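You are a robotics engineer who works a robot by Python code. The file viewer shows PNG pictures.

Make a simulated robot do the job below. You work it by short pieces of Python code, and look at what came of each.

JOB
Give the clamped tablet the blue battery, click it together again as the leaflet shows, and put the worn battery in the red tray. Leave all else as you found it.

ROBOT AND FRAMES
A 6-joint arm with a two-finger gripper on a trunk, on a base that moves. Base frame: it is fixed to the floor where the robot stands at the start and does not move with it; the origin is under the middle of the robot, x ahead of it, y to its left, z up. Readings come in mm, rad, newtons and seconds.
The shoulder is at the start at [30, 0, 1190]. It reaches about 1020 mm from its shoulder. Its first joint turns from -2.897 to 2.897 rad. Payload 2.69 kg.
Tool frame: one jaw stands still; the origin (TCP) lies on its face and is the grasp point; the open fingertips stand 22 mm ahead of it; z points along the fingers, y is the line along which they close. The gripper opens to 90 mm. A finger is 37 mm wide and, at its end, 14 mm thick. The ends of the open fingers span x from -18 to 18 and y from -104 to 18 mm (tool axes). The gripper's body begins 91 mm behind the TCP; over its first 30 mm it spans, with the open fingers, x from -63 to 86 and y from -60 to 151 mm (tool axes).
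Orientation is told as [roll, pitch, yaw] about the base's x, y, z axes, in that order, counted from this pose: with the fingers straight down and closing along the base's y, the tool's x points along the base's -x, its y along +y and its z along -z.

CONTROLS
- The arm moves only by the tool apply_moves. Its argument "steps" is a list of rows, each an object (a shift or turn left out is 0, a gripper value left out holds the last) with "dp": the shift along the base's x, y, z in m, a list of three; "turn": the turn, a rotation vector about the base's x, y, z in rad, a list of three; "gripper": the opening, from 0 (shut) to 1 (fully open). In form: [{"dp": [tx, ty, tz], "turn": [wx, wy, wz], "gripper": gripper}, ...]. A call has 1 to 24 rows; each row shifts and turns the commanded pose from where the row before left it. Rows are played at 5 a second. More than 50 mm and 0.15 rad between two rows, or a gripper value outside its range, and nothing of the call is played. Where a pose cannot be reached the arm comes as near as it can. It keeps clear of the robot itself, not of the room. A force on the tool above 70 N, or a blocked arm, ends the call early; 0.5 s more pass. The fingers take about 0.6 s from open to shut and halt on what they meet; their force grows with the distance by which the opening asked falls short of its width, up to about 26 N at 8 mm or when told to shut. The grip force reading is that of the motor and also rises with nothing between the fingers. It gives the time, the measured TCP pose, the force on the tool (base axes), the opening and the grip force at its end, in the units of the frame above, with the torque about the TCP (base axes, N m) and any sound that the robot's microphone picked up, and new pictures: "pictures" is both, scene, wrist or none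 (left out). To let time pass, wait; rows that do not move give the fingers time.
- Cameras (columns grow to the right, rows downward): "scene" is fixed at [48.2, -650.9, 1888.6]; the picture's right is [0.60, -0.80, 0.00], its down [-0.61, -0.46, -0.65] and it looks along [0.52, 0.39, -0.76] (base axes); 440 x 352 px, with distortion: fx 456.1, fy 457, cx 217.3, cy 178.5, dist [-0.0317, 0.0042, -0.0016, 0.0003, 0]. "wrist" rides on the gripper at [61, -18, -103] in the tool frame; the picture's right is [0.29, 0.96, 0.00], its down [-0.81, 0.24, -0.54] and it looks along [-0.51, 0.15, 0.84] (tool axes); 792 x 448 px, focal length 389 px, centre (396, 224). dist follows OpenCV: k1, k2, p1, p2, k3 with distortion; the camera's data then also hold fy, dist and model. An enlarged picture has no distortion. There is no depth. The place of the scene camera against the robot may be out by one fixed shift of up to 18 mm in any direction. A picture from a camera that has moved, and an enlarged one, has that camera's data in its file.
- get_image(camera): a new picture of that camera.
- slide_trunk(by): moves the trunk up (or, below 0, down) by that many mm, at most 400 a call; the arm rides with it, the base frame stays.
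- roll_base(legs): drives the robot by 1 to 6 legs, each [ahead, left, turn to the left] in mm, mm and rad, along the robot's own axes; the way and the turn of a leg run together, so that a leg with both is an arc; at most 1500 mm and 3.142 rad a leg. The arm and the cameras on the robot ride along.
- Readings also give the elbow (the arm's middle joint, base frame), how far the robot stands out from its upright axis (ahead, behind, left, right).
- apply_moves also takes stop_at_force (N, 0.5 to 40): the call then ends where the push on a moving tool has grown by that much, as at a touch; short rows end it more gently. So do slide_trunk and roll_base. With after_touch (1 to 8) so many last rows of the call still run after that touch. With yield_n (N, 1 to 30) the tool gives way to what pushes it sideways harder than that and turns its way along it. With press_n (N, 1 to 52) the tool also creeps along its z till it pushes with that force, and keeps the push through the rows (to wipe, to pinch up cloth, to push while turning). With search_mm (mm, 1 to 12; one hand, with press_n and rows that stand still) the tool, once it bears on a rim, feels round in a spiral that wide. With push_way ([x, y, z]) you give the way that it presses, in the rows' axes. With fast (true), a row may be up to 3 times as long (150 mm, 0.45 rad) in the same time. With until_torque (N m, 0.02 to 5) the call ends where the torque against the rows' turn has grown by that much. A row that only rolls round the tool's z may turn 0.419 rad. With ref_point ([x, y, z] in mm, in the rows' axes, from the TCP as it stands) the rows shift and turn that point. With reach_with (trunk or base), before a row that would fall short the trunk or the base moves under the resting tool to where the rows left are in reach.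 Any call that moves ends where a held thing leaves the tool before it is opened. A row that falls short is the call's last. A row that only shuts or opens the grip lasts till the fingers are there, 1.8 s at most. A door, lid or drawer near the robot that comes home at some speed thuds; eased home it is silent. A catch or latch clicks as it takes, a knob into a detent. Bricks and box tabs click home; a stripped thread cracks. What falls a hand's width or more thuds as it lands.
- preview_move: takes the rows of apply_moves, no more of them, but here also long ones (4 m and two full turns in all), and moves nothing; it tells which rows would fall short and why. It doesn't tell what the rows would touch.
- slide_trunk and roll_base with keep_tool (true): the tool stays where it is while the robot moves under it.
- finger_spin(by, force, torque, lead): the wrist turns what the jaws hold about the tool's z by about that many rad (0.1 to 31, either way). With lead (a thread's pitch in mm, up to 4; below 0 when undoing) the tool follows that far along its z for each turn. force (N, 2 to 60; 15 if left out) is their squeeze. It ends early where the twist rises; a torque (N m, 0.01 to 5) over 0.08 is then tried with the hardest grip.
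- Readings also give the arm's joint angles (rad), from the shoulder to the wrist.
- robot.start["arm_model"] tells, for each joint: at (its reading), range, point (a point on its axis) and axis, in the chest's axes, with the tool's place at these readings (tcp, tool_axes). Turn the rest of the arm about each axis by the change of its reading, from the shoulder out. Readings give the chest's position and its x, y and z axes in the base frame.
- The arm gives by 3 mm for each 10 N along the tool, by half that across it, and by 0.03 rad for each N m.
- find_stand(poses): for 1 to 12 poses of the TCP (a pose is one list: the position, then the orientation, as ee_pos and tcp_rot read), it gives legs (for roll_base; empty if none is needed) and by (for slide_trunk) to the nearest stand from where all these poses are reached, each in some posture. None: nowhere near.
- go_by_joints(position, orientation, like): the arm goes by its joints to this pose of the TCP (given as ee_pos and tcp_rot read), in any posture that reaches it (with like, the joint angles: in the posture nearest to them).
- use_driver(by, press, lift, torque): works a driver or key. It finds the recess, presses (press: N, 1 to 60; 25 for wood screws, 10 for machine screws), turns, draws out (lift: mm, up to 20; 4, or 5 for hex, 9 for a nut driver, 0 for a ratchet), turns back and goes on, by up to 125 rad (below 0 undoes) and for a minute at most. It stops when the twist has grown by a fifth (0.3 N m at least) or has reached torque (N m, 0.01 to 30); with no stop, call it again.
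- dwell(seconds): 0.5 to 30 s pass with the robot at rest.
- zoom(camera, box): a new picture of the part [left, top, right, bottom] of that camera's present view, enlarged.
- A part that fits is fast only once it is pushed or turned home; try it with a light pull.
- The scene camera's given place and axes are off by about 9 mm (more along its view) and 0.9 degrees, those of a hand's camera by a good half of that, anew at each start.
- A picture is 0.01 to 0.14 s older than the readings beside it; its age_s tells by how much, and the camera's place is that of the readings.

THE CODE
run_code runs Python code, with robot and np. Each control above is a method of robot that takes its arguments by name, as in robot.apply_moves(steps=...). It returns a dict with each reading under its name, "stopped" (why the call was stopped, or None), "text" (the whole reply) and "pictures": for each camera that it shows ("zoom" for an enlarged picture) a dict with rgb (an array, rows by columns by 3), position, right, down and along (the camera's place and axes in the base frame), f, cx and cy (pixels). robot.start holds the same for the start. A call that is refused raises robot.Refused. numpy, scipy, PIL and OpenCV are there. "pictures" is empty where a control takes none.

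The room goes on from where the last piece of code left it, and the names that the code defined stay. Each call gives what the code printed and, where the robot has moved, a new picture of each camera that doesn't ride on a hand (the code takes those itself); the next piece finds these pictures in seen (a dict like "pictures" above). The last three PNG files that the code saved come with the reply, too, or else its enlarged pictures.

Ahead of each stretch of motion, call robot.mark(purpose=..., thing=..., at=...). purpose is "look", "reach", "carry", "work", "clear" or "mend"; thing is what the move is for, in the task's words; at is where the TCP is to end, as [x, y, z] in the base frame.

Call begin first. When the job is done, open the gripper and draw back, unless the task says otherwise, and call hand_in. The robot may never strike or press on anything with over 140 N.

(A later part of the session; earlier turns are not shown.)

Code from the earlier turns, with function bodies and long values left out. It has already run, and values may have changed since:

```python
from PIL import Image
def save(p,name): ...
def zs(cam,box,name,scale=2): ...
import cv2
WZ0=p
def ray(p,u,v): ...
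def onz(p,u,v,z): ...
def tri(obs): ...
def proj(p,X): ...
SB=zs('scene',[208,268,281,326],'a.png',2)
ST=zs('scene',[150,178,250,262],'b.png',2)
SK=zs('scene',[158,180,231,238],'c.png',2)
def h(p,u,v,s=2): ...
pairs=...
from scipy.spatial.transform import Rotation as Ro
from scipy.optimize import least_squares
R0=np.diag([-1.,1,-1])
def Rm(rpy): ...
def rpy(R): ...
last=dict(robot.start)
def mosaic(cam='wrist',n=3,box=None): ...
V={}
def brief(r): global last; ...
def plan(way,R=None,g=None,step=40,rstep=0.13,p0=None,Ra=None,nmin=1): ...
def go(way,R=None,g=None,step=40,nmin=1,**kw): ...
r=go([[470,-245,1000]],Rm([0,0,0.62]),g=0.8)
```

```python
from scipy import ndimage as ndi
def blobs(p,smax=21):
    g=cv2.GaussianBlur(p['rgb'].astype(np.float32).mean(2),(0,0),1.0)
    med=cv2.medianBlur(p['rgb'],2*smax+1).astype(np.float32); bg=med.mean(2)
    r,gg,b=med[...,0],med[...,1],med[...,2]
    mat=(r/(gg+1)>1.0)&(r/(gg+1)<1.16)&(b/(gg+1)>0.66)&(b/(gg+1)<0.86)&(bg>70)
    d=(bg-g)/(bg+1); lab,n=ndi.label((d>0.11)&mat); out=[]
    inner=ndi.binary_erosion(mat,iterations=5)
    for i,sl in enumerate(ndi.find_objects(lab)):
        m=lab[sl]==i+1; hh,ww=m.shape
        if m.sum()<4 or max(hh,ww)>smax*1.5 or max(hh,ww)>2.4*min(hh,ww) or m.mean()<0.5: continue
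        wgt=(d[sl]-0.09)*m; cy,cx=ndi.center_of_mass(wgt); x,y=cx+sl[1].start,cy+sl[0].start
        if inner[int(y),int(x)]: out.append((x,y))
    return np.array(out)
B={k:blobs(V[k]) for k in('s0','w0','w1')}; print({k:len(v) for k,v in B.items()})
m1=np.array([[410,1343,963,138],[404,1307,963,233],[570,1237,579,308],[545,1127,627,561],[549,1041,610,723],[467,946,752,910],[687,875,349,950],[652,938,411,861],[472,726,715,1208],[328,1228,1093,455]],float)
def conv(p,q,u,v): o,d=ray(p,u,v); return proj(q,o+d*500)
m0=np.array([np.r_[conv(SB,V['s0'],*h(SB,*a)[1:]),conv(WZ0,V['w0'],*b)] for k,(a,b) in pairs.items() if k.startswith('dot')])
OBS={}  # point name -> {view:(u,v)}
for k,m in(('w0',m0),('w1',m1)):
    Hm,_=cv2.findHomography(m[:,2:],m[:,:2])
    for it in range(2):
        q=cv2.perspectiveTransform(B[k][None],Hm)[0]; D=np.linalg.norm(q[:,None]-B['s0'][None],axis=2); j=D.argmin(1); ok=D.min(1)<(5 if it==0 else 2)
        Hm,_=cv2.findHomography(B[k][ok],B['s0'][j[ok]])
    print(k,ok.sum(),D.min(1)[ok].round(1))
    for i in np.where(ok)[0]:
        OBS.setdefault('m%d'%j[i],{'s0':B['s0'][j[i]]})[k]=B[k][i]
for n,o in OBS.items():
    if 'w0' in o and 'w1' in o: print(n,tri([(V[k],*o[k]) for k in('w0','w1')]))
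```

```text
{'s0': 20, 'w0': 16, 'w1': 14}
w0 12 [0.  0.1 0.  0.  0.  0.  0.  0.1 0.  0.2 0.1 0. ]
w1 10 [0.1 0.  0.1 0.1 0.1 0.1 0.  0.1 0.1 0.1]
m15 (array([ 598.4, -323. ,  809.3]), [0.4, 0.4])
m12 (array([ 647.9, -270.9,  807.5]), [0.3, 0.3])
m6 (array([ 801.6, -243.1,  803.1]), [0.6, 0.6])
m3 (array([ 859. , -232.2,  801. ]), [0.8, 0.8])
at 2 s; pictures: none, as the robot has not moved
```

```python
def camR(p):
    R=np.stack([p['right'],p['down'],p['along']],1); U,_,Vt=np.linalg.svd(R); return U@Vt
CAL={'wrist':np.zeros(6),'scene':np.zeros(6)}; PV={}; PTS={}; ZM=806.
def cal(p,key=None,C=None,pv=None):
    c=(CAL if C is None else C)[p['cam']]; R=camR(p); o=np.array(p['position'])+R@c[:3]; R2=R@Ro.from_rotvec(c[3:]).as_matrix()
    d=PV.get(key) if pv is None else pv
    if d is not None:
        Q=Ro.from_rotvec(d[3:]).as_matrix(); o=p['tcp']+Q@(o-p['tcp'])+d[:3]; R2=Q@R2
    q=dict(p); q.update(position=o,right=R2[:,0],down=R2[:,1],along=R2[:,2]); return q
def C(k): return cal(V[k],k)
EXTRA=[]
def BA(sp=0.4,sr=0.0012,verbose=True):
    global ZM
    names=[n for n in OBS if len(OBS[n])>=2]; views=sorted({k for n in names for k in OBS[n]}); wv=[k for k in views if V[k]['cam']=='wrist']
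    for n in names:
        if n not in PTS:
            k=list(OBS[n])[-1]
            PTS[n]=onz(C(k),*OBS[n][k],ZM) if n[0]=='m' else tri([(C(k),*OBS[n][k]) for k in OBS[n]])[0]
    x0=np.r_[CAL['wrist'],CAL['scene'],ZM,np.concatenate([PV.get(k,np.zeros(6)) for k in wv]),np.concatenate([PTS[n] for n in names])]
    idx={k:([i for i,n in enumerate(names) if k in OBS[n]],np.array([OBS[n][k] for n in names if k in OBS[n]])) for k in views}
    ism=np.array([n[0]=='m' for n in names]); sig=np.array([0.35 if n[0] in 'mf' else 1.2 for n in names])
    def un(x): return {'wrist':x[:6],'scene':x[6:12]},x[12],{k:x[13+6*i:19+6*i] for i,k in enumerate(wv)},x[13+6*len(wv):].reshape(-1,3)
    def res(x):
        Cc,zm,pv,P=un(x); r=[]; cams={}
        for k in views:
            q=cal(V[k],None,Cc,pv.get(k)); cams[k]=q; i,uv=idx[k]; r.append(((proj(q,P[i])-uv)/sig[i,None]).ravel())
        r+=[(P[ism,2]-zm)/0.05,Cc['wrist'][:3]/3.2,Cc['wrist'][3:]/0.0055,Cc['scene'][:3]/10,Cc['scene'][3:]/0.01]
        for k in wv: r+=[pv[k][:3]/sp,pv[k][3:]/sr]
        for e in EXTRA: r.append(np.atleast_1d(e(Cc,zm,pv,dict(zip(names,P)))))
        return np.concatenate(r)
    s=least_squares(res,x0,x_scale='jac',loss='soft_l1',f_scale=3); Cc,ZM,pv,P=un(s.x); CAL.update(Cc); PV.update(pv); PTS.update(zip(names,P))
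    sd=np.sqrt(np.diag(np.linalg.inv(s.jac.T@s.jac)))
    if verbose:
        print('cost',s.cost,'n',len(s.fun),'ZM',ZM,sd[12]); print('wrist',CAL['wrist'][:3],CAL['wrist'][3:]*1e3,'sd',sd[:3],sd[3:6]*1e3); print('scene',CAL['scene'][:3],CAL['scene'][3:]*1e3)
        for k in wv: print(k,PV[k][:3],PV[k][3:]*1e3)
BA()
def ell(p,box,test):
    im=p['rgb'][box[1]:box[3],box[0]:box[2]].astype(int); m=test(im[...,0],im[...,1],im[...,2]).astype(np.uint8)
    c=max(cv2.findContours(m,cv2.RETR_EXTERNAL,cv2.CHAIN_APPROX_NONE)[0],key=cv2.contourArea); e=cv2.fitEllipse(c)
    return np.array(e[0])+box[:2],e[1]
lens={'s0':ell(V['s0'],[425,1012,465,1046],lambda r,g,b:r<130)[0],'w1':ell(V['w1'],[745,765,815,825],lambda r,g,b:r<150)[0]}
print('lens',tri([(C(k),*lens[k]) for k in lens]))
print('knob top',tri([(C('s0'),315,940),(C('w1'),1003,1008)]))
print('screw',tri([(C('s0'),413,1105),(C('w1'),870,659)]))
print('bat',tri([(C('s0'),516,1297),(C('w1'),693,171)]),tri([(C('s0'),419,1348),(C('w1'),936,98)]))
```

```text
cost 3.345724195742086 n 122 ZM 813.0626645585579 4.148702184890791
wrist [-0.712 -1.466 -0.806] [-4.966  2.317  4.305] sd [2.301 2.268 2.745] [1.574 2.892 3.967]
scene [ 4.711 -8.884  6.073] [ 9.855 -7.342 -1.365]
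w0 [-0.042 -0.005 -0.037] [ 0.318 -0.568 -0.443]
w1 [0.024 0.001 0.036] [-0.257  0.284  0.34 ]
lens (array([ 640.6, -204.5,  852.5]), [0.1, 0.1])
knob top (array([ 635.6, -117. ,  869.5]), [0.1, 0.1])
screw (array([ 597.8, -215.6,  838.6]), [0.1, 0.1])
bat (array([ 543.4, -325.1,  825.7]), [0.1, 0.1]) (array([ 490.8, -302.4,  824.6]), [0.4, 0.4])
at 2 s; pictures: none, as the robot has not moved
```

```python
robot.mark(purpose='reach',thing="knob of the tablet's back cover",at=[618,-110,878])
r=go([[612,-110,940]],Rm([0,0,1.17]),g=0.58)
V['w2']=mosaic(); V['s2']=mosaic('scene',6,[140,130,290,280])
def show(p,name,box=None,s=1.0):
    im=Image.fromarray(p['rgb'] if isinstance(p,dict) else p)
    if box: im=im.crop(box)
    if s!=1: im=im.resize((int(im.width*s),int(im.height*s)),Image.LANCZOS)
    im.save(name)
show(V['w2'],'a.png',[0,0,1600,1344]); save(V['s2'],'b.png')
```

```text
{'time_s': 4.1, 'ee_pos': [608.8, -111.2, 940.4], 'tcp_rot': [-0.005, 0.0, 1.17], 'wrist_force': [-0.5, -0.3, 0.7], 'moment': [0.01, 0.03, 0.01], 'width': 52.2, 'grasp_force': 0.1, 'stopped': None}
    ["joints allow a turn about the tool's z of: [4.363, -1.571]"]
at 4 s; pictures: scene, a.png, b.png
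```

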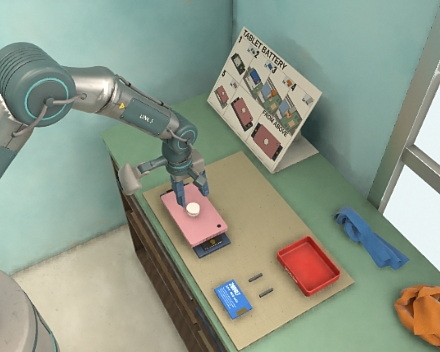

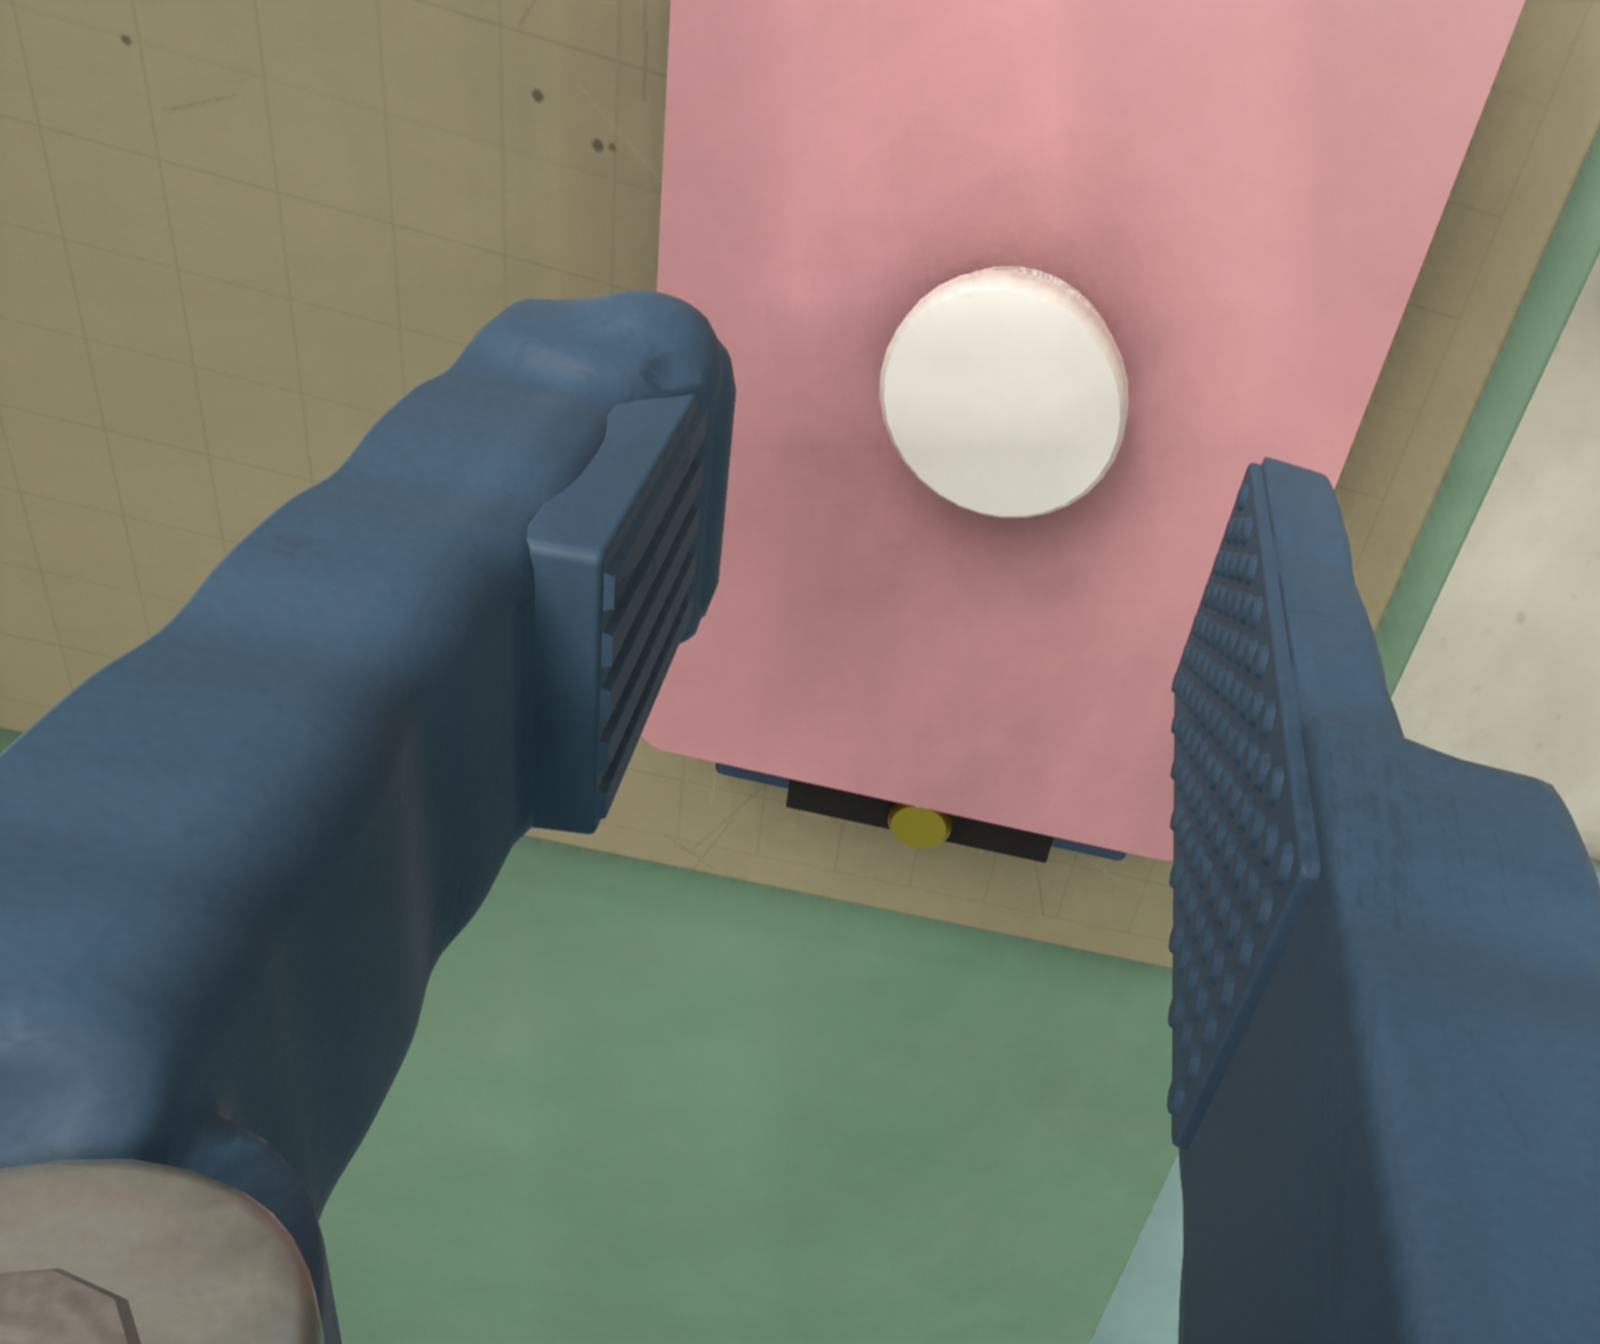

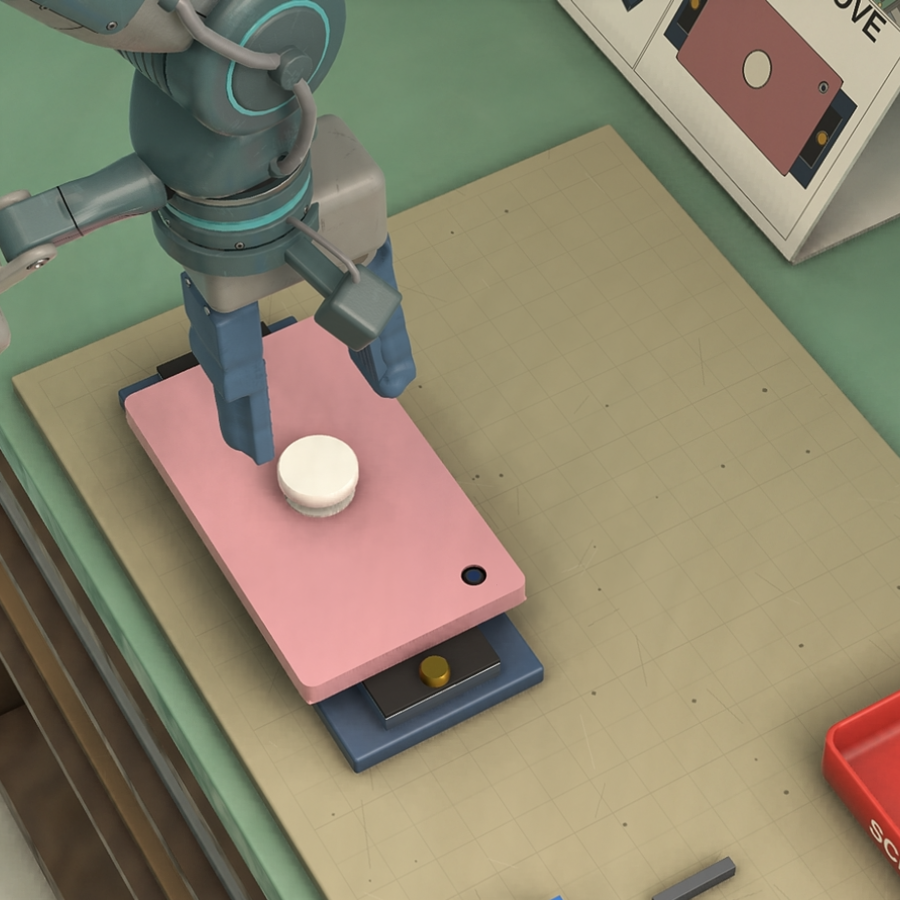

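```python
def addview(k,tol=25,smax=21):
    b=blobs(V[k],smax); B[k]=b; n=0
    if len(b)==0: print(k,'no blobs'); return
    for j,s in enumerate(B['s0']):
        nm='m%d'%j; P=PTS.get(nm,onz(C('s0'),*s,ZM)); uv=proj(C(k),P); d=np.linalg.norm(b-uv,axis=1)
        if d.min()<tol: OBS.setdefault(nm,{'s0':s})[k]=b[d.argmin()]; n+=1; print(nm,b[d.argmin()].round(0),(b[d.argmin()]-uv).round(1),end='; ')
    print(k,n)
addview('w2')
OBS['flens']=lens
BA()
def totool(k):
    q=dict(cal(V[k])); R=Rm(q['rot']); q['position']=R.T@(q['position']-q['tcp'])
    for a in('right','down','along'): q[a]=R.T@q[a]
    return q
def onax(p,u,v,ax,val):
    o,d=ray(p,u,v); return (o+d*(val-o[ax])/d[ax]).round(1)
T=totool('w2'); print(T['position'])
for nm,uv,x in[('fix tip near',(1252,464),18),('fix tip far',(1173,685),-18),('fix top near',(1303,878),18),('fix top far',(1175,1140),-18),('fix tip back',(1328,476),18),
  ('mv top near',(602,555),18),('mv top near72',(405,518),18),('mv padend',(694,396),18),('mv padend72',(459,351),18),('mv top far',(597,830),-18),('mv top far72',(427,815),-18),('mv tip near',(722,345),18),('mv tip near72',(490,305),18),('mv tip far',(718,585),-18),('mv tip far72',(505,555),-18),('mv tip low',(660,293),18)]:
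    print(nm,onax(T,*uv,0,x),onax(T,*uv,1,0) if nm[0]=='f' else '')
print('tip',tri([(T,1252,464),(totool('s2'),273,459),(totool('s1'),282,630)]),tri([(T,1328,476),(totool('s2'),258,465),(totool('s1'),262,631)]))
print('mvtip',tri([(T,660,293),(totool('s2'),394,397)]),tri([(T,390,241),(totool('s1'),458,626)]))
wt=lambda r,g,b:(g>205)&(r-g<18)
kn={'s0':ell(V['s0'],[270,900,360,990],lambda r,g,b:(g>245)),'w1':ell(V['w1'],[920,910,1090,1070],lambda r,g,b:(g>205)&(r-g<6)),'w2':ell(V['w2'],[860,250,1150,540],lambda r,g,b:(g>200)&(r-g<12))}
print(kn); print(tri([(C(k),*kn[k][0]) for k in kn]))
```

```text
m4 [126.  40.] [-5.3 -0.3]; m7 [537.  95.] [-4.6  0.6]; m8 [597. 145.] [-4.5 -0. ]; w2 3
cost 3.8748000896754142 n 141 ZM 812.8809608068392 3.7208308130670873
wrist [-0.939 -1.15  -0.702] [-5.287  2.917  4.77 ] sd [1.987 2.222 2.724] [1.347 2.576 3.789]
scene [ 5.469 -7.934  5.697] [11.029 -7.69  -0.671]
w0 [-0.1    0.034 -0.059] [ 0.359 -0.424 -0.498]
w1 [ 0.164 -0.048  0.134] [-0.322  0.045  0.152]
w2 [-0.08   0.012 -0.076] [0.052 0.184 0.241]
[  60.507  -19.295 -102.189]
fix tip near [18.   0.9  9.7] [19.9  0.   4.6]
fix tip far [-18.    2.9  22. ] [-7.7  0.   5.7]
fix top near [ 18.    0.6 -51.8] [ 19.4   0.  -53.5]
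fix top far [-18.    3.4 -43.9] [ -6.2   0.  -52.7]
fix tip back [18.   9.5 12.3] [ 32.    0.  -25.4]
mv top near [ 18.  -44.7 -36.1] 
mv top near72 [ 18.  -55.7 -37.3] 
mv padend [ 18.  -48.1  -9.5] 
mv padend72 [ 18.  -64.7 -12.7] 
mv top far [-18.  -49.2 -23.5] 
mv top far72 [-18.  -62.  -25.8] 
mv tip near [ 18.  -49.8   2.6] 
mv tip near72 [ 18.  -67.3  -2.5] 
mv tip far [-18.  -52.9  19.5] 
mv tip far72 [-18.  -74.7  15.1] 
mv tip low [ 18.  -58.3  11. ] 
tip (array([13.4,  2.9, 23.6]), [0.8, 0.5, 1.1]) (array([15.8, 11.3, 20.3]), [0.7, 0.8, 1.5])
mvtip (array([ 18.3, -57.4,  10.4]), [0.7, 0.7]) (array([ 18.8, -79.4,   7. ]), [1.4, 1.4])
{'s0': (array([314.79 , 938.236]), (50.51593017578125, 63.5085334777832)), 'w1': (array([1001.329, 1009.893]), (81.3459701538086, 122.37672424316406)), 'w2': (array([1003.969,  396.284]), (212.31427001953125, 248.09739685058594))}
(array([ 636.5, -117. ,  870.6]), [0.4, 0.2, 0.5])
at 4 s; pictures: none, as the robot has not moved
```

```python
def edge(p,a,b,n=25,w=5):
    a=np.array(a,float); b=np.array(b,float); t=(b-a)/np.linalg.norm(b-a); nn=np.array([-t[1],t[0]]); s=np.arange(-w,w+.01,.25); out=[]
    im=p['rgb'].astype(np.float32)
    for c in np.linspace(a,b,n):
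        pr=0
        for off in(-2,-1,0,1,2):
            q=c+off*t+s[:,None]*nn; pr=pr+np.stack([ndi.map_coordinates(im[...,i],[q[:,1],q[:,0]],order=1) for i in range(3)],1)
        gr=np.linalg.norm(ndi.gaussian_filter1d(pr,3,axis=0,order=1),axis=1); out.append(c+s[gr.argmax()]*nn)
    return np.array(out)
def line3(p,a,b,z,**kw):
    P=np.array([onz(p,*e,z) for e in edge(p,a,b,**kw)])[:,:2].astype(np.float32); vx,vy,x,y=cv2.fitLine(P,cv2.DIST_HUBER,0.2,.001,.0001).ravel()
    return np.array([x,y]),np.arctan2(vy,vx)%np.pi
Ls={'s far':line3(C('s0'),(336,822),(480,1026),852.5),'s top':line3(C('s0'),(165,877),(312,813),852.5),'w2 far':line3(C('w2'),(670,10),(657,285),852.5),'w2 top':line3(C('w2'),(680,753),(1160,859),852.5),'w2 near':line3(C('w2'),(1520,12),(1342,478),852.5),'w1 far':line3(C('w1'),(700,790),(938,1162),852.5)}
for k,v in Ls.items(): print(k,v[0],np.degrees(v[1]))
print([onz(C('s0'),*c,ZM).round(0) for c in[(61,864),(557,654),(1127,1309),(543,1652)]])
print('tray',[onz(C('s0'),*c,ZM+28).round(0) for c in[(733,1160),(893,1075),(1060,1272),(890,1365)]], 'leaflet',[onz(C('s0'),*c,ZM).round(0) for c in[(385,405),(710,768)]])
```

```text
s far [ 688.888 -142.41 ] 67.42555
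s top [679.457 -28.338] 157.27898
w2 far [ 685.964 -149.326] 67.341354
w2 top [674.385 -26.256] 157.33339
w2 near [ 569.771 -126.988] 67.24039
w1 far [ 682.887 -156.449] 67.408165
[array([620.,  74., 813.]), array([949., -64., 813.]), array([ 737., -579.,  813.]), array([ 407., -441.,  813.])]
tray [array([ 673., -374.,  841.]), array([ 772., -415.,  841.]), array([ 718., -544.,  841.]), array([ 619., -501.,  841.])] leaflet [array([1083.,  186.,  813.]), array([ 925., -200.,  813.])]
at 4 s; pictures: none, as the robot has not moved
```

```python
YAW=np.radians(67.33); Vv=np.array([np.cos(YAW),np.sin(YAW),0]); U=np.array([np.sin(YAW),-np.cos(YAW),0]); Z=np.array([0,0,1.]); O=np.array([636.5,-117,0])
TB=np.stack([U,Vv,Z])
def Wp(u,v,z): return O+u*U+v*Vv+z*Z
def Tp(P): return ((np.array(P)-O)@TB.T).round(2)
RD=Rm([0,0,YAW])
def st():
    print('   uvz',Tp(last['ee_pos']),'rot mrad',(TB@Ro.from_matrix(Rm(last['tcp_rot'])@RD.T).as_rotvec()*1e3).round(1),'F',(TB@np.array(last['wrist_force'])).round(1),'M',(TB@np.array(last['moment'])).round(2))
r=go([Wp(-23,0,925),Wp(-22.5,0,897)],RD,step=20); st()
V['w3']=mosaic(); addview('w3'); 
kn['w3']=ell(V['w3'],[800,330,1250,800],lambda r,g,b:(g>170)&(r-g<12)&(r>170)); print(kn['w3'])
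print(Tp(tri([(C(k),*kn[k][0]) for k in kn])[0]), Tp(onz(C('w3'),*kn['w3'][0],870.5)))
show(V['w3'],'a.png',[400,0,1600,1000],0.8)
```

```text
{'time_s': 5.8, 'ee_pos': [615.5, -107.9, 897.3], 'tcp_rot': [-0.002, 0.002, 1.178], 'wrist_force': [-0.7, 0.2, 0.2], 'moment': [-0.01, 0.01, 0.0], 'width': 52.2, 'grasp_force': 0.1, 'stopped': None}
    ["joints allow a turn about the tool's z of: [4.363, -1.571]"]
   uvz [-22.88   0.3  897.3 ] rot mrad [-2.  -2.   2.9] F [-0.7 -0.1  0.2] M [-0.01  0.01  0.  ]
m7 [434.  94.] [-7.3 -9.7]; m8 [511. 156.] [-6.  -8.9]; w3 2
(array([1009.202,  487.667]), (278.6861267089844, 304.72406005859375))
[  0.26  -0.11 870.4 ] [  0.88  -1.   870.5 ]
at 6 s; pictures: scene, a.png
```

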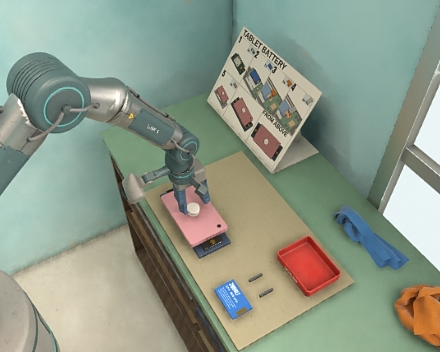

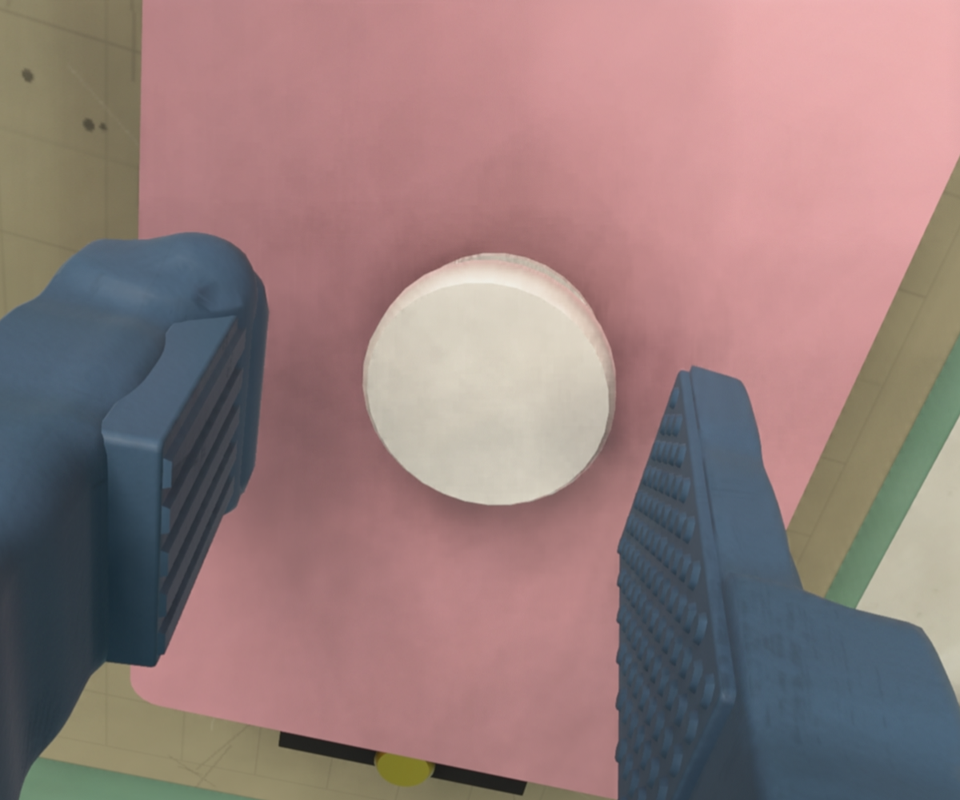

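```python
def row(du=0,dv=0,dz=0,g=None,turn=None):
    d={'dp':((du*U+dv*Vv+dz*Z)/1000).tolist()}
    if g is not None: d['gripper']=float(g)
    if turn is not None: d['turn']=(TB.T@np.array(turn,float)).tolist()
    return d
def mv(rows,**kw):
    r=brief(robot.apply_moves(steps=rows,**kw)); st(); return r
r=mv([row(0.5,-0.2,-7,turn=[.002,.002,-.002]),row(1,-0.2,-7),row(2.2,0,-5.5)],stop_at_force=4)
if not r['stopped']:
    r=mv([row(g=0),row(),row()])
    V['w4']=mosaic(); show(V['w4'],'a.png',[400,0,1600,1000],0.8); zs('scene',[158,175,231,233],'b.png',2)
```

```text
{'time_s': 7.1, 'ee_pos': [620.5, -108.6, 877.4], 'tcp_rot': [0.006, -0.003, 1.177], 'wrist_force': [0.6, -0.3, 0.1], 'moment': [-0.02, 0.01, -0.01], 'width': 52.2, 'grasp_force': 0.1, 'stopped': None}
    ["joints allow a turn about the tool's z of: [4.363, -1.571]"]
   uvz [-18.     1.58 877.4 ] rot mrad [3.  6.  1.9] F [ 0.7 -0.   0.1] M [-0.02  0.   -0.01]
{'time_s': 8.3, 'ee_pos': [621.3, -108.9, 877.5], 'tcp_rot': [-0.001, -0.001, 1.178], 'wrist_force': [3.4, -0.2, 0.3], 'moment': [-0.03, -0.05, -0.05], 'width': 36.5, 'grasp_force': 25.7, 'stopped': None}
    ['mean force: [1.47, -0.79, 0.24]', "joints allow a turn about the tool's z of: [4.363, -1.571]", 'heard: pop']
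   uvz [-17.15   1.62 877.5 ] rot mrad [ 1.  -1.   2.9] F [3.2 1.1 0.3] M [-0.01 -0.06 -0.05]
at 8 s; pictures: scene, a.png, b.png
```

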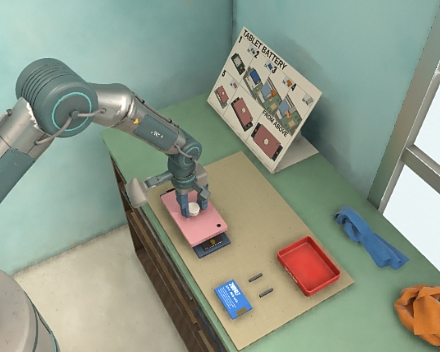

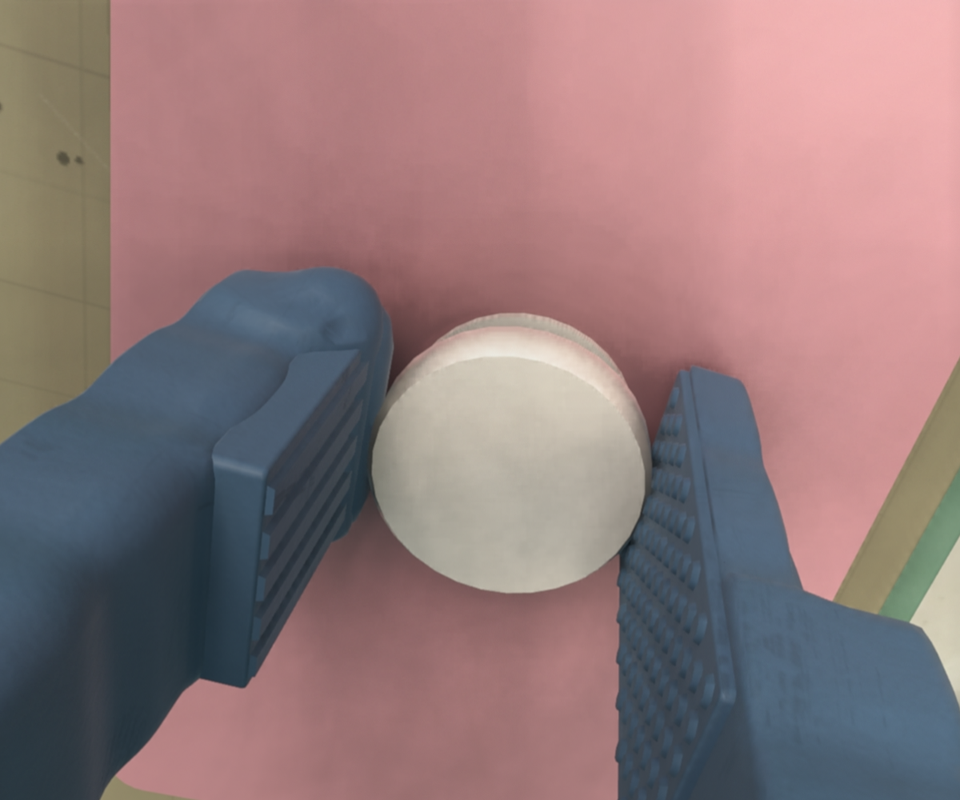

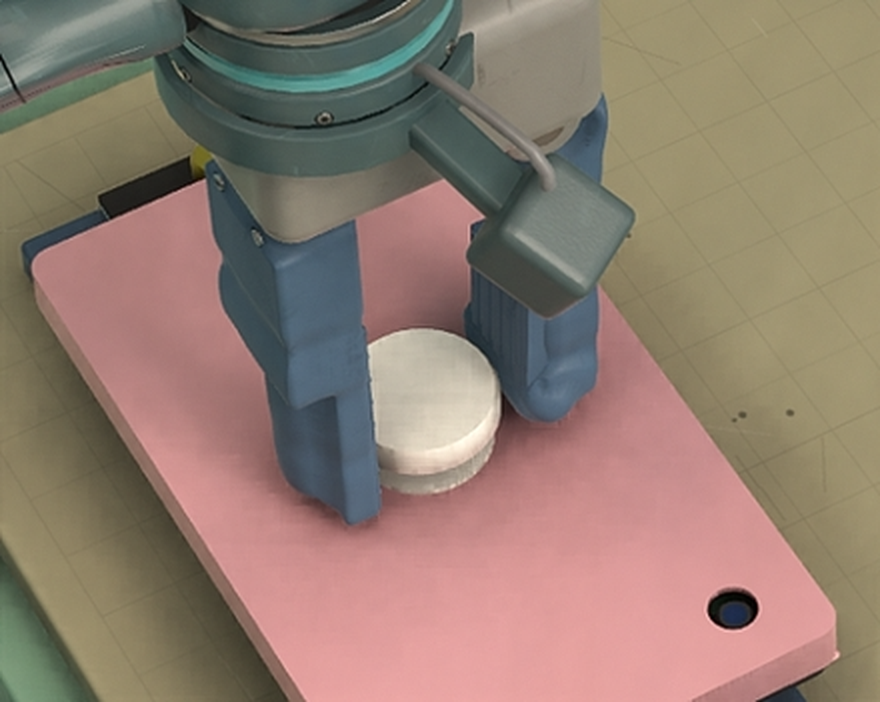

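```python
V['s4']=mosaic('scene',6,[140,130,290,280])
def seg(k,a,b,z,**kw):
    p=C(k); e=edge(p,proj(p,Wp(*a,z)),proj(p,Wp(*b,z)),**kw); P=np.array([Tp(onz(p,*x,z)) for x in e]); 
    ax=0 if abs(a[0]-b[0])<abs(a[1]-b[1]) else 1
    from scipy.stats import theilslopes
    s,i,_,_=theilslopes(P[:,ax],P[:,1-ax],method='joint'); m=(a[1-ax]+b[1-ax])/2
    return 'uv'[ax],round(float(i+s*m),2),'at',m,'yaw mrad',round(float((-s if ax==0 else s)*1e3),1),'mad',round(float(np.median(abs(P[:,ax]-i-s*P[:,1-ax]))),2)
for k in('s2','s4'):
    l=ell(V[k],[450,555,500,597],lambda r,g,b:r<130)[0]
    print(k,Tp(onz(C(k),*l,852.5)),seg(k,(58,-90),(58,-20),852.5),seg(k,(-52,98),(-15,98),852.5),seg(k,(-58,-90),(-58,90),852.5,w=3))
COV=dict(pos=np.array(last['ee_pos']),R=Rm(last['tcp_rot']))
save(V['s4'],'a.png')
```

```text
s2 [ 38.12 -78.74 852.5 ] ('u', 58.18, 'at', -55.0, 'yaw mrad', 1.9, 'mad', 0.03) ('v', 98.47, 'at', -33.5, 'yaw mrad', 0.0, 'mad', 0.0) ('u', -58.05, 'at', 0.0, 'yaw mrad', 0.9, 'mad', 0.03)
s4 [ 38.36 -77.4  852.5 ] ('u', 58.53, 'at', -55.0, 'yaw mrad', 2.5, 'mad', 0.03) ('v', 99.33, 'at', -33.5, 'yaw mrad', 8.0, 'mad', 0.04) ('u', -58.3, 'at', 0.0, 'yaw mrad', 1.7, 'mad', 0.04)
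at 8 s; pictures: a.png
```

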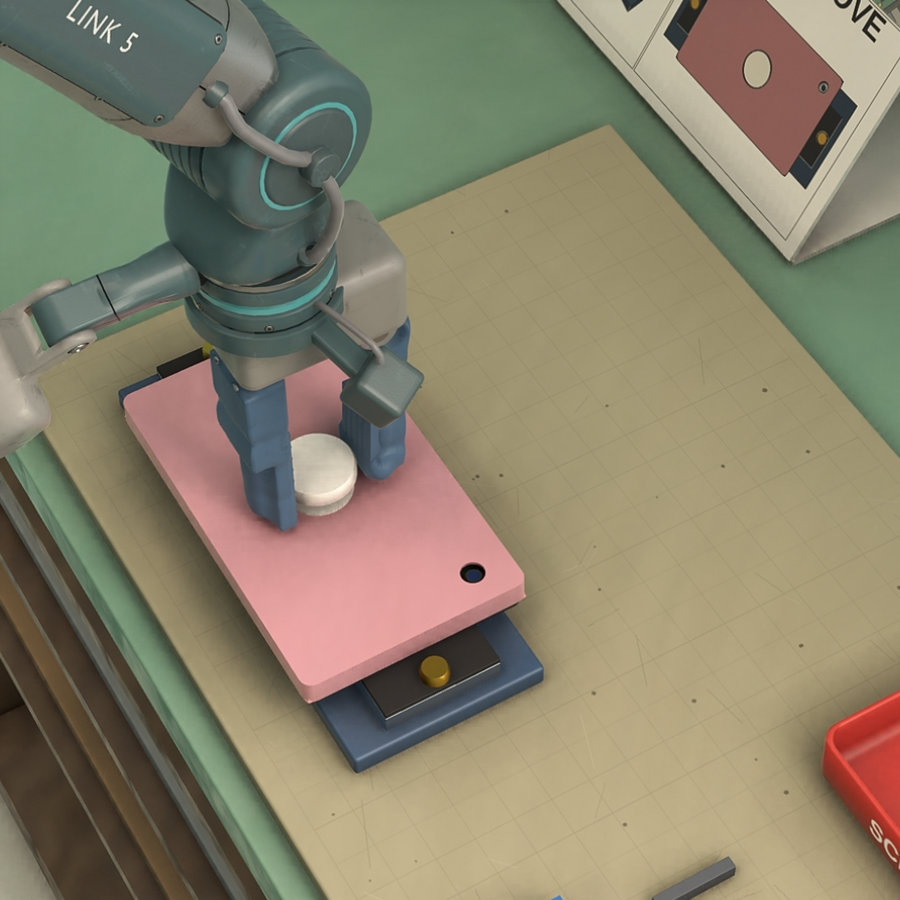

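```python
robot.mark(purpose='work',thing="tablet's back cover",at=Wp(-17,1.5,915).tolist())
r=mv([row(0.4,0,4),row(0,0,5),row(0,0,6),row(0,0,10),row(0,0,12)],stop_at_force=25)
V['w5']=mosaic(); show(V['w5'],'a.png',None,0.5); zs('scene',[140,150,290,270],'b.png',2)
```

```text
{'time_s': 10.2, 'ee_pos': [621.4, -108.4, 915.3], 'tcp_rot': [0.001, -0.001, 1.178], 'wrist_force': [0.5, 0.9, -0.8], 'moment': [0.01, 0.01, 0.0], 'width': 36.5, 'grasp_force': 26.7, 'stopped': None}
    ["joints allow a turn about the tool's z of: [4.363, -1.571]"]
   uvz [-17.25   2.12 915.3 ] rot mrad [1.  1.  2.9] F [ 0.1  1.  -0.8] M [0.01 0.01 0.  ]
at 10 s; pictures: scene, a.png, b.png
```

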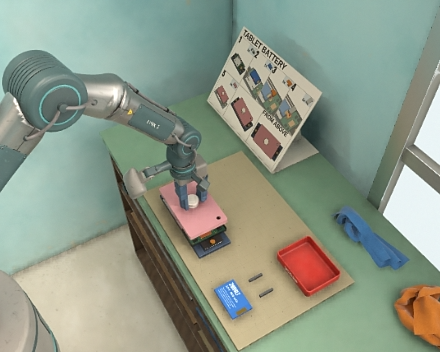

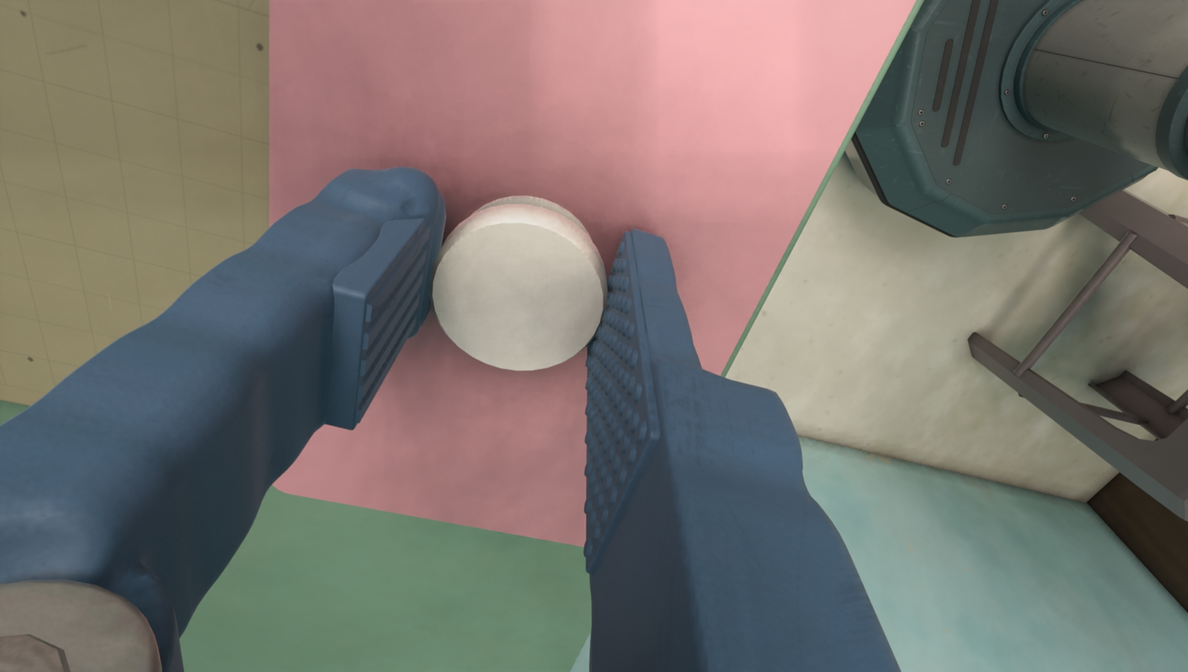

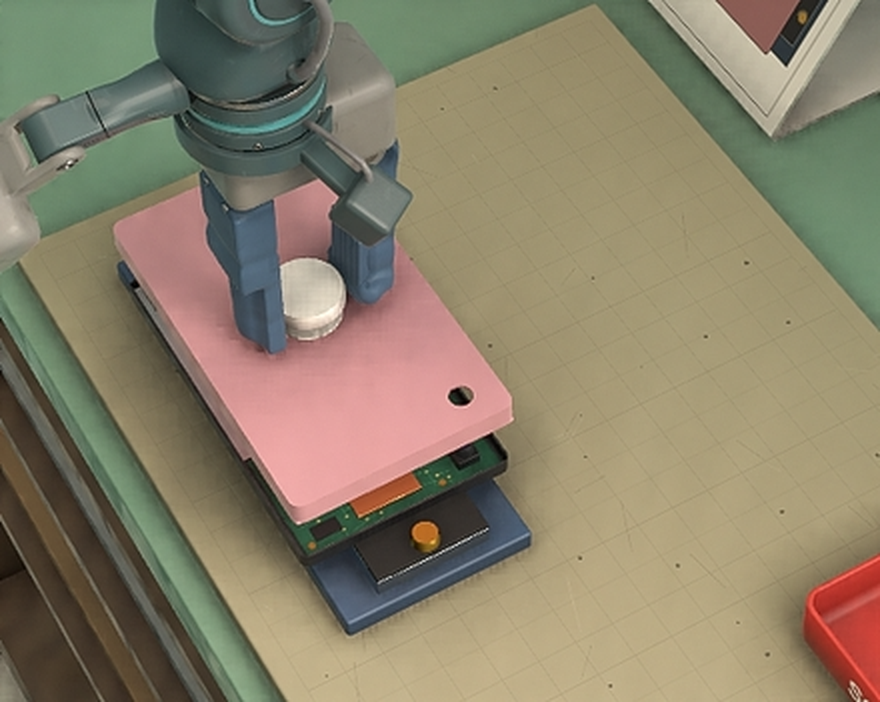

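```python
robot.mark(purpose='carry',thing="tablet's back cover",at=Wp(150,10,850).tolist())
r=go([Wp(100,7,915),Wp(140,10,898),Wp(150,10,862)],RD,step=35); st()
V['w6']=mosaic(); V['s6']=mosaic('scene',6,[140,130,290,280])
r=mv([row(0,0,-3)]*8,stop_at_force=3)
V['w7']=mosaic(); V['s7']=mosaic('scene',6,[140,130,290,280])
show(V['w7'],'a.png',None,0.6); save(V['s7'],'b.png')
```

```text
{'time_s': 12.0, 'ee_pos': [778.0, -164.9, 861.1], 'tcp_rot': [0.0, -0.003, 1.171], 'wrist_force': [0.2, 0.0, -0.1], 'moment': [0.04, 0.02, 0.0], 'width': 36.5, 'grasp_force': 25.9, 'stopped': None}
    ["joints allow a turn about the tool's z of: [4.363, -1.571]"]
   uvz [149.03  10.34 861.1 ] rot mrad [ 3.  -0.  -4.1] F [ 0.2  0.1 -0.1] M [0.03 0.03 0.  ]
{'time_s': 13.6, 'ee_pos': [778.7, -166.6, 851.2], 'tcp_rot': [0.002, -0.004, 1.169], 'wrist_force': [-0.8, -0.3, 0.3], 'moment': [0.04, 0.04, 0.0], 'width': 36.5, 'grasp_force': 25.6, 'stopped': "stopped in row 6: the force on the tool changed by as much as was asked; the commanded pose now lies on the row's line, as far along as the tool got"}
    ["joints allow a turn about the tool's z of: [4.363, -1.571]", "stopped in row 6: the force on the tool changed by as much as was asked; the commanded pose now lies on the row's line, as far along as the tool got"]
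   uvz [150.33   9.04 851.2 ] rot mrad [ 4.   2.  -6.1] F [-0.6 -0.6  0.3] M [0.02 0.05 0.  ]
at 14 s; pictures: scene, a.png, b.png
```

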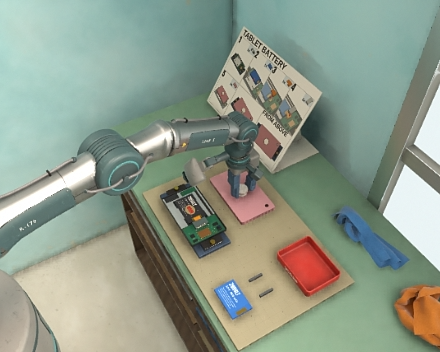

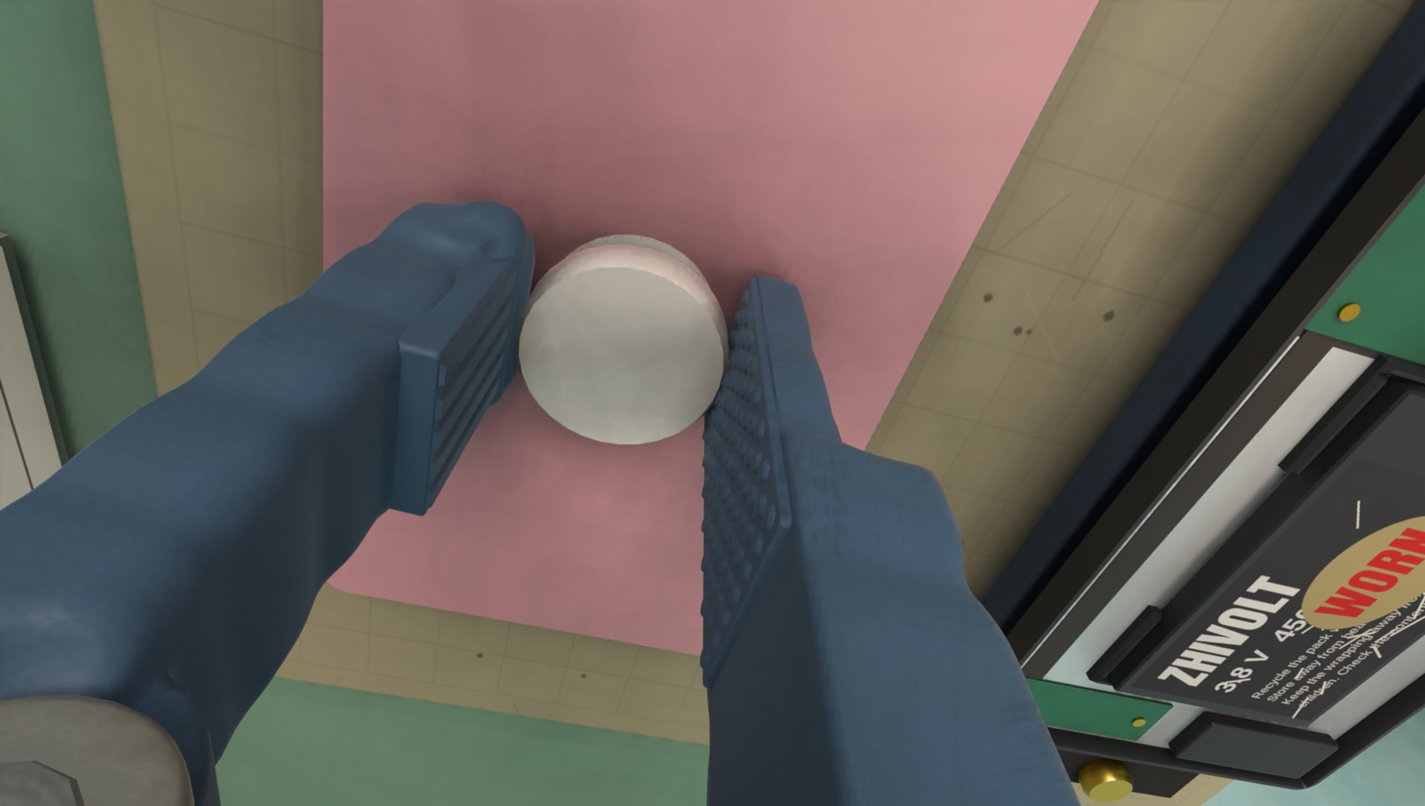

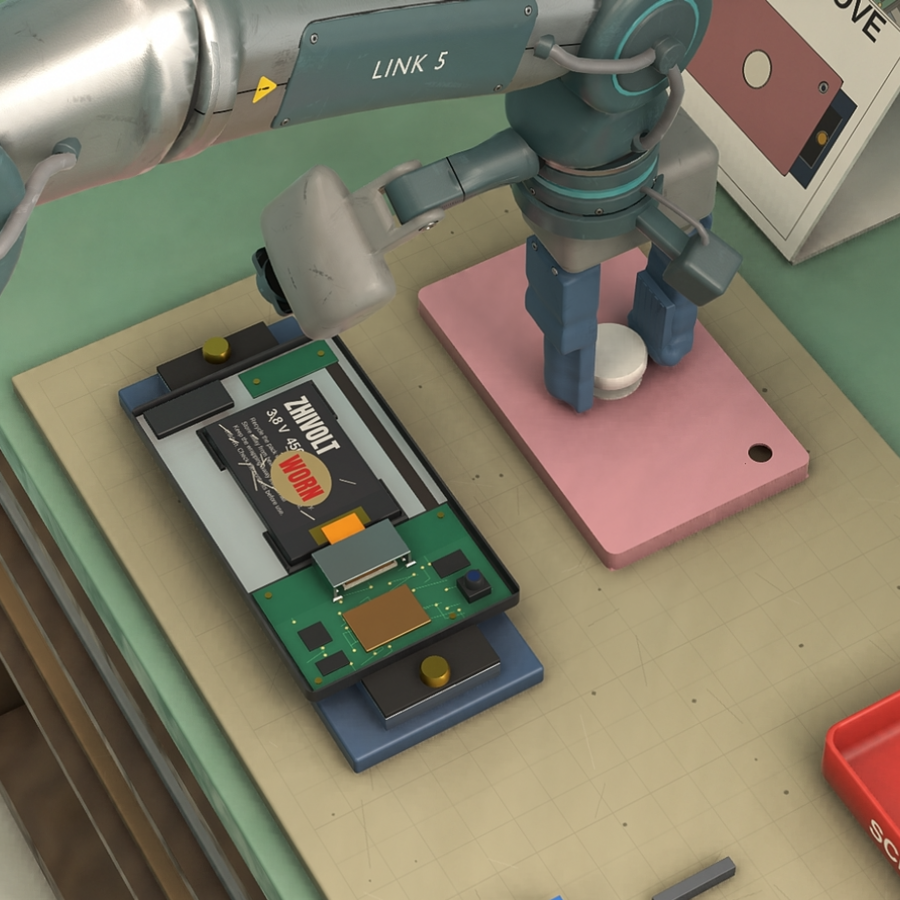

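```python
COVDOWN=dict(pos=np.array(last['ee_pos']),R=Rm(last['tcp_rot']))
for k in('w4','w5','w6','w7'): addview(k)
BA()
for z in (846,849): print([Tp(onz(C('s7'),*c,z)) for c in[(312,555),(387,519),(411,553),(335,589)]])
show(V['s7'],'a.png',[240,450,480,680],4)
```

```text
m7 [394. 131.] [ -0.6 -11.8]; m8 [479. 198.] [  0.4 -10.8]; w4 2
m0 [ 60. 718.] [-2.3 -0.6]; m4 [46. 27.] [-3.3 -4.6]; m7 [519.  94.] [-0.5 -4.5]; w5 3
m0 [ 810. 1049.] [ 4.3 -4.9]; m1 [ 977. 1083.] [ 4.  -4.9]; m7 [1620.  466.] [ 9.2 -7.9]; m8 [1668.  519.] [ 9.  -7.8]; w6 4
m0 [ 799. 1093.] [-0.   0.8]; m1 [ 973. 1127.] [-0.5  0.7]; m7 [1647.  496.] [2.3 1.1]; m8 [1697.  551.] [2.2 1. ]; w7 4
cost 14.532667734939533 n 201 ZM 813.6155991965675 3.1003792578219826
wrist [-1.244 -0.697 -0.606] [-5.673  3.412  4.794] sd [0.884 1.838 2.65 ] [1.067 1.496 1.786]
scene [ 5.712 -7.678  7.481] [11.276 -7.779 -0.427]
w0 [ 0.005  0.128 -0.102] [ 0.29  -0.099 -0.74 ]
w1 [ 0.029 -0.303  0.122] [-0.647  0.019 -0.224]
w2 [-0.334 -0.611  0.014] [-0.765  0.006 -0.212]
w3 [-0.383  0.501 -0.24 ] [0.496 0.524 0.222]
w4 [0.329 0.527 0.128] [ 0.249 -0.269  0.591]
w5 [ 0.234 -0.079 -0.267] [-0.086  0.635 -0.457]
w6 [0.522 0.4   0.335] [ 0.638 -0.465  0.056]
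w7 [-0.415 -0.603  0.014] [ 0.089 -0.092  0.688]
[array([-18.74, -26.91, 846.  ]), array([ 21.58, -26.33, 846.  ]), array([ 21.75, -49.18, 846.  ]), array([-18.57, -49.28, 846.  ])]
[array([-19.62, -28.88, 849.  ]), array([ 20.58, -28.31, 849.  ]), array([ 20.74, -51.09, 849.  ]), array([-19.46, -51.19, 849.  ])]
at 14 s; pictures: a.png
```

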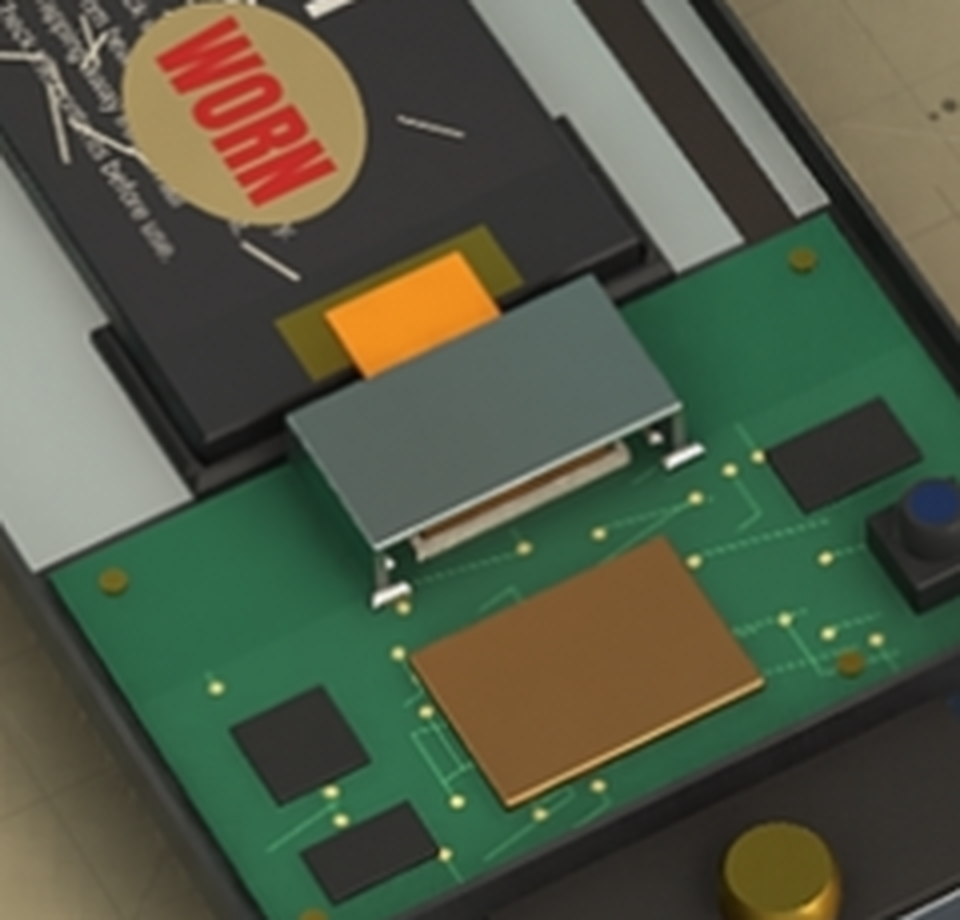

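```python
robot.mark(purpose='clear',thing="tablet's back cover",at=Wp(147,9,885).tolist())
r=mv([row(g=0.56),row(-2.5,0,1),row(-0.5,0,12),row(0,0,22)])
robot.mark(purpose='reach',thing="grey shield over the connector",at=Wp(-24,-42,865).tolist())
r=go([Wp(115,-10,912),Wp(30,-42,915)],RD,step=35); st()
V['w8']=mosaic(n=4); V['s8']=mosaic('scene',6,[140,130,290,280])
r=go([Wp(-5,-42,903),Wp(-24,-42,882)],RD,step=22); st()
V['w9']=mosaic(n=4); V['s9']=mosaic('scene',6,[140,130,290,280])
show(V['w8'],'a.png',[1300,0,2700,1400]); show(V['w9'],'b.png',[800,0,2200,1400])
```

```text
{'time_s': 15.1, 'ee_pos': [776.4, -166.0, 886.3], 'tcp_rot': [0.004, -0.004, 1.169], 'wrist_force': [0.0, 0.5, -0.2], 'moment': [-0.01, 0.0, -0.01], 'width': 50.5, 'grasp_force': 0.1, 'stopped': None}
    ["joints allow a turn about the tool's z of: [4.363, -1.571]"]
   uvz [147.98   8.71 886.3 ] rot mrad [ 4.   4.  -6.1] F [-0.2  0.5 -0.2] M [-0.01 -0.   -0.01]
{'time_s': 16.4, 'ee_pos': [646.4, -166.7, 916.5], 'tcp_rot': [-0.002, 0.002, 1.178], 'wrist_force': [0.6, 0.1, 0.6], 'moment': [-0.02, 0.0, 0.0], 'width': 50.5, 'grasp_force': 0.0, 'stopped': None}
    ["joints allow a turn about the tool's z of: [4.363, -1.571]"]
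   uvz [ 28.29 -42.04 916.5 ] rot mrad [-2.  -2.   2.9] F [0.5 0.3 0.6] M [-0.02 -0.01  0.  ]
{'time_s': 17.5, 'ee_pos': [598.5, -148.0, 880.9], 'tcp_rot': [0.003, 0.003, 1.178], 'wrist_force': [-1.0, -0.8, 0.4], 'moment': [0.03, 0.02, -0.02], 'width': 50.5, 'grasp_force': 0.0, 'stopped': None}
    ["joints allow a turn about the tool's z of: [4.363, -1.571]"]
   uvz [-23.12 -43.25 880.9 ] rot mrad [-3.   3.   2.9] F [-0.6 -1.1  0.4] M [ 0.02  0.03 -0.02]
at 17 s; pictures: scene, a.png, b.png
```

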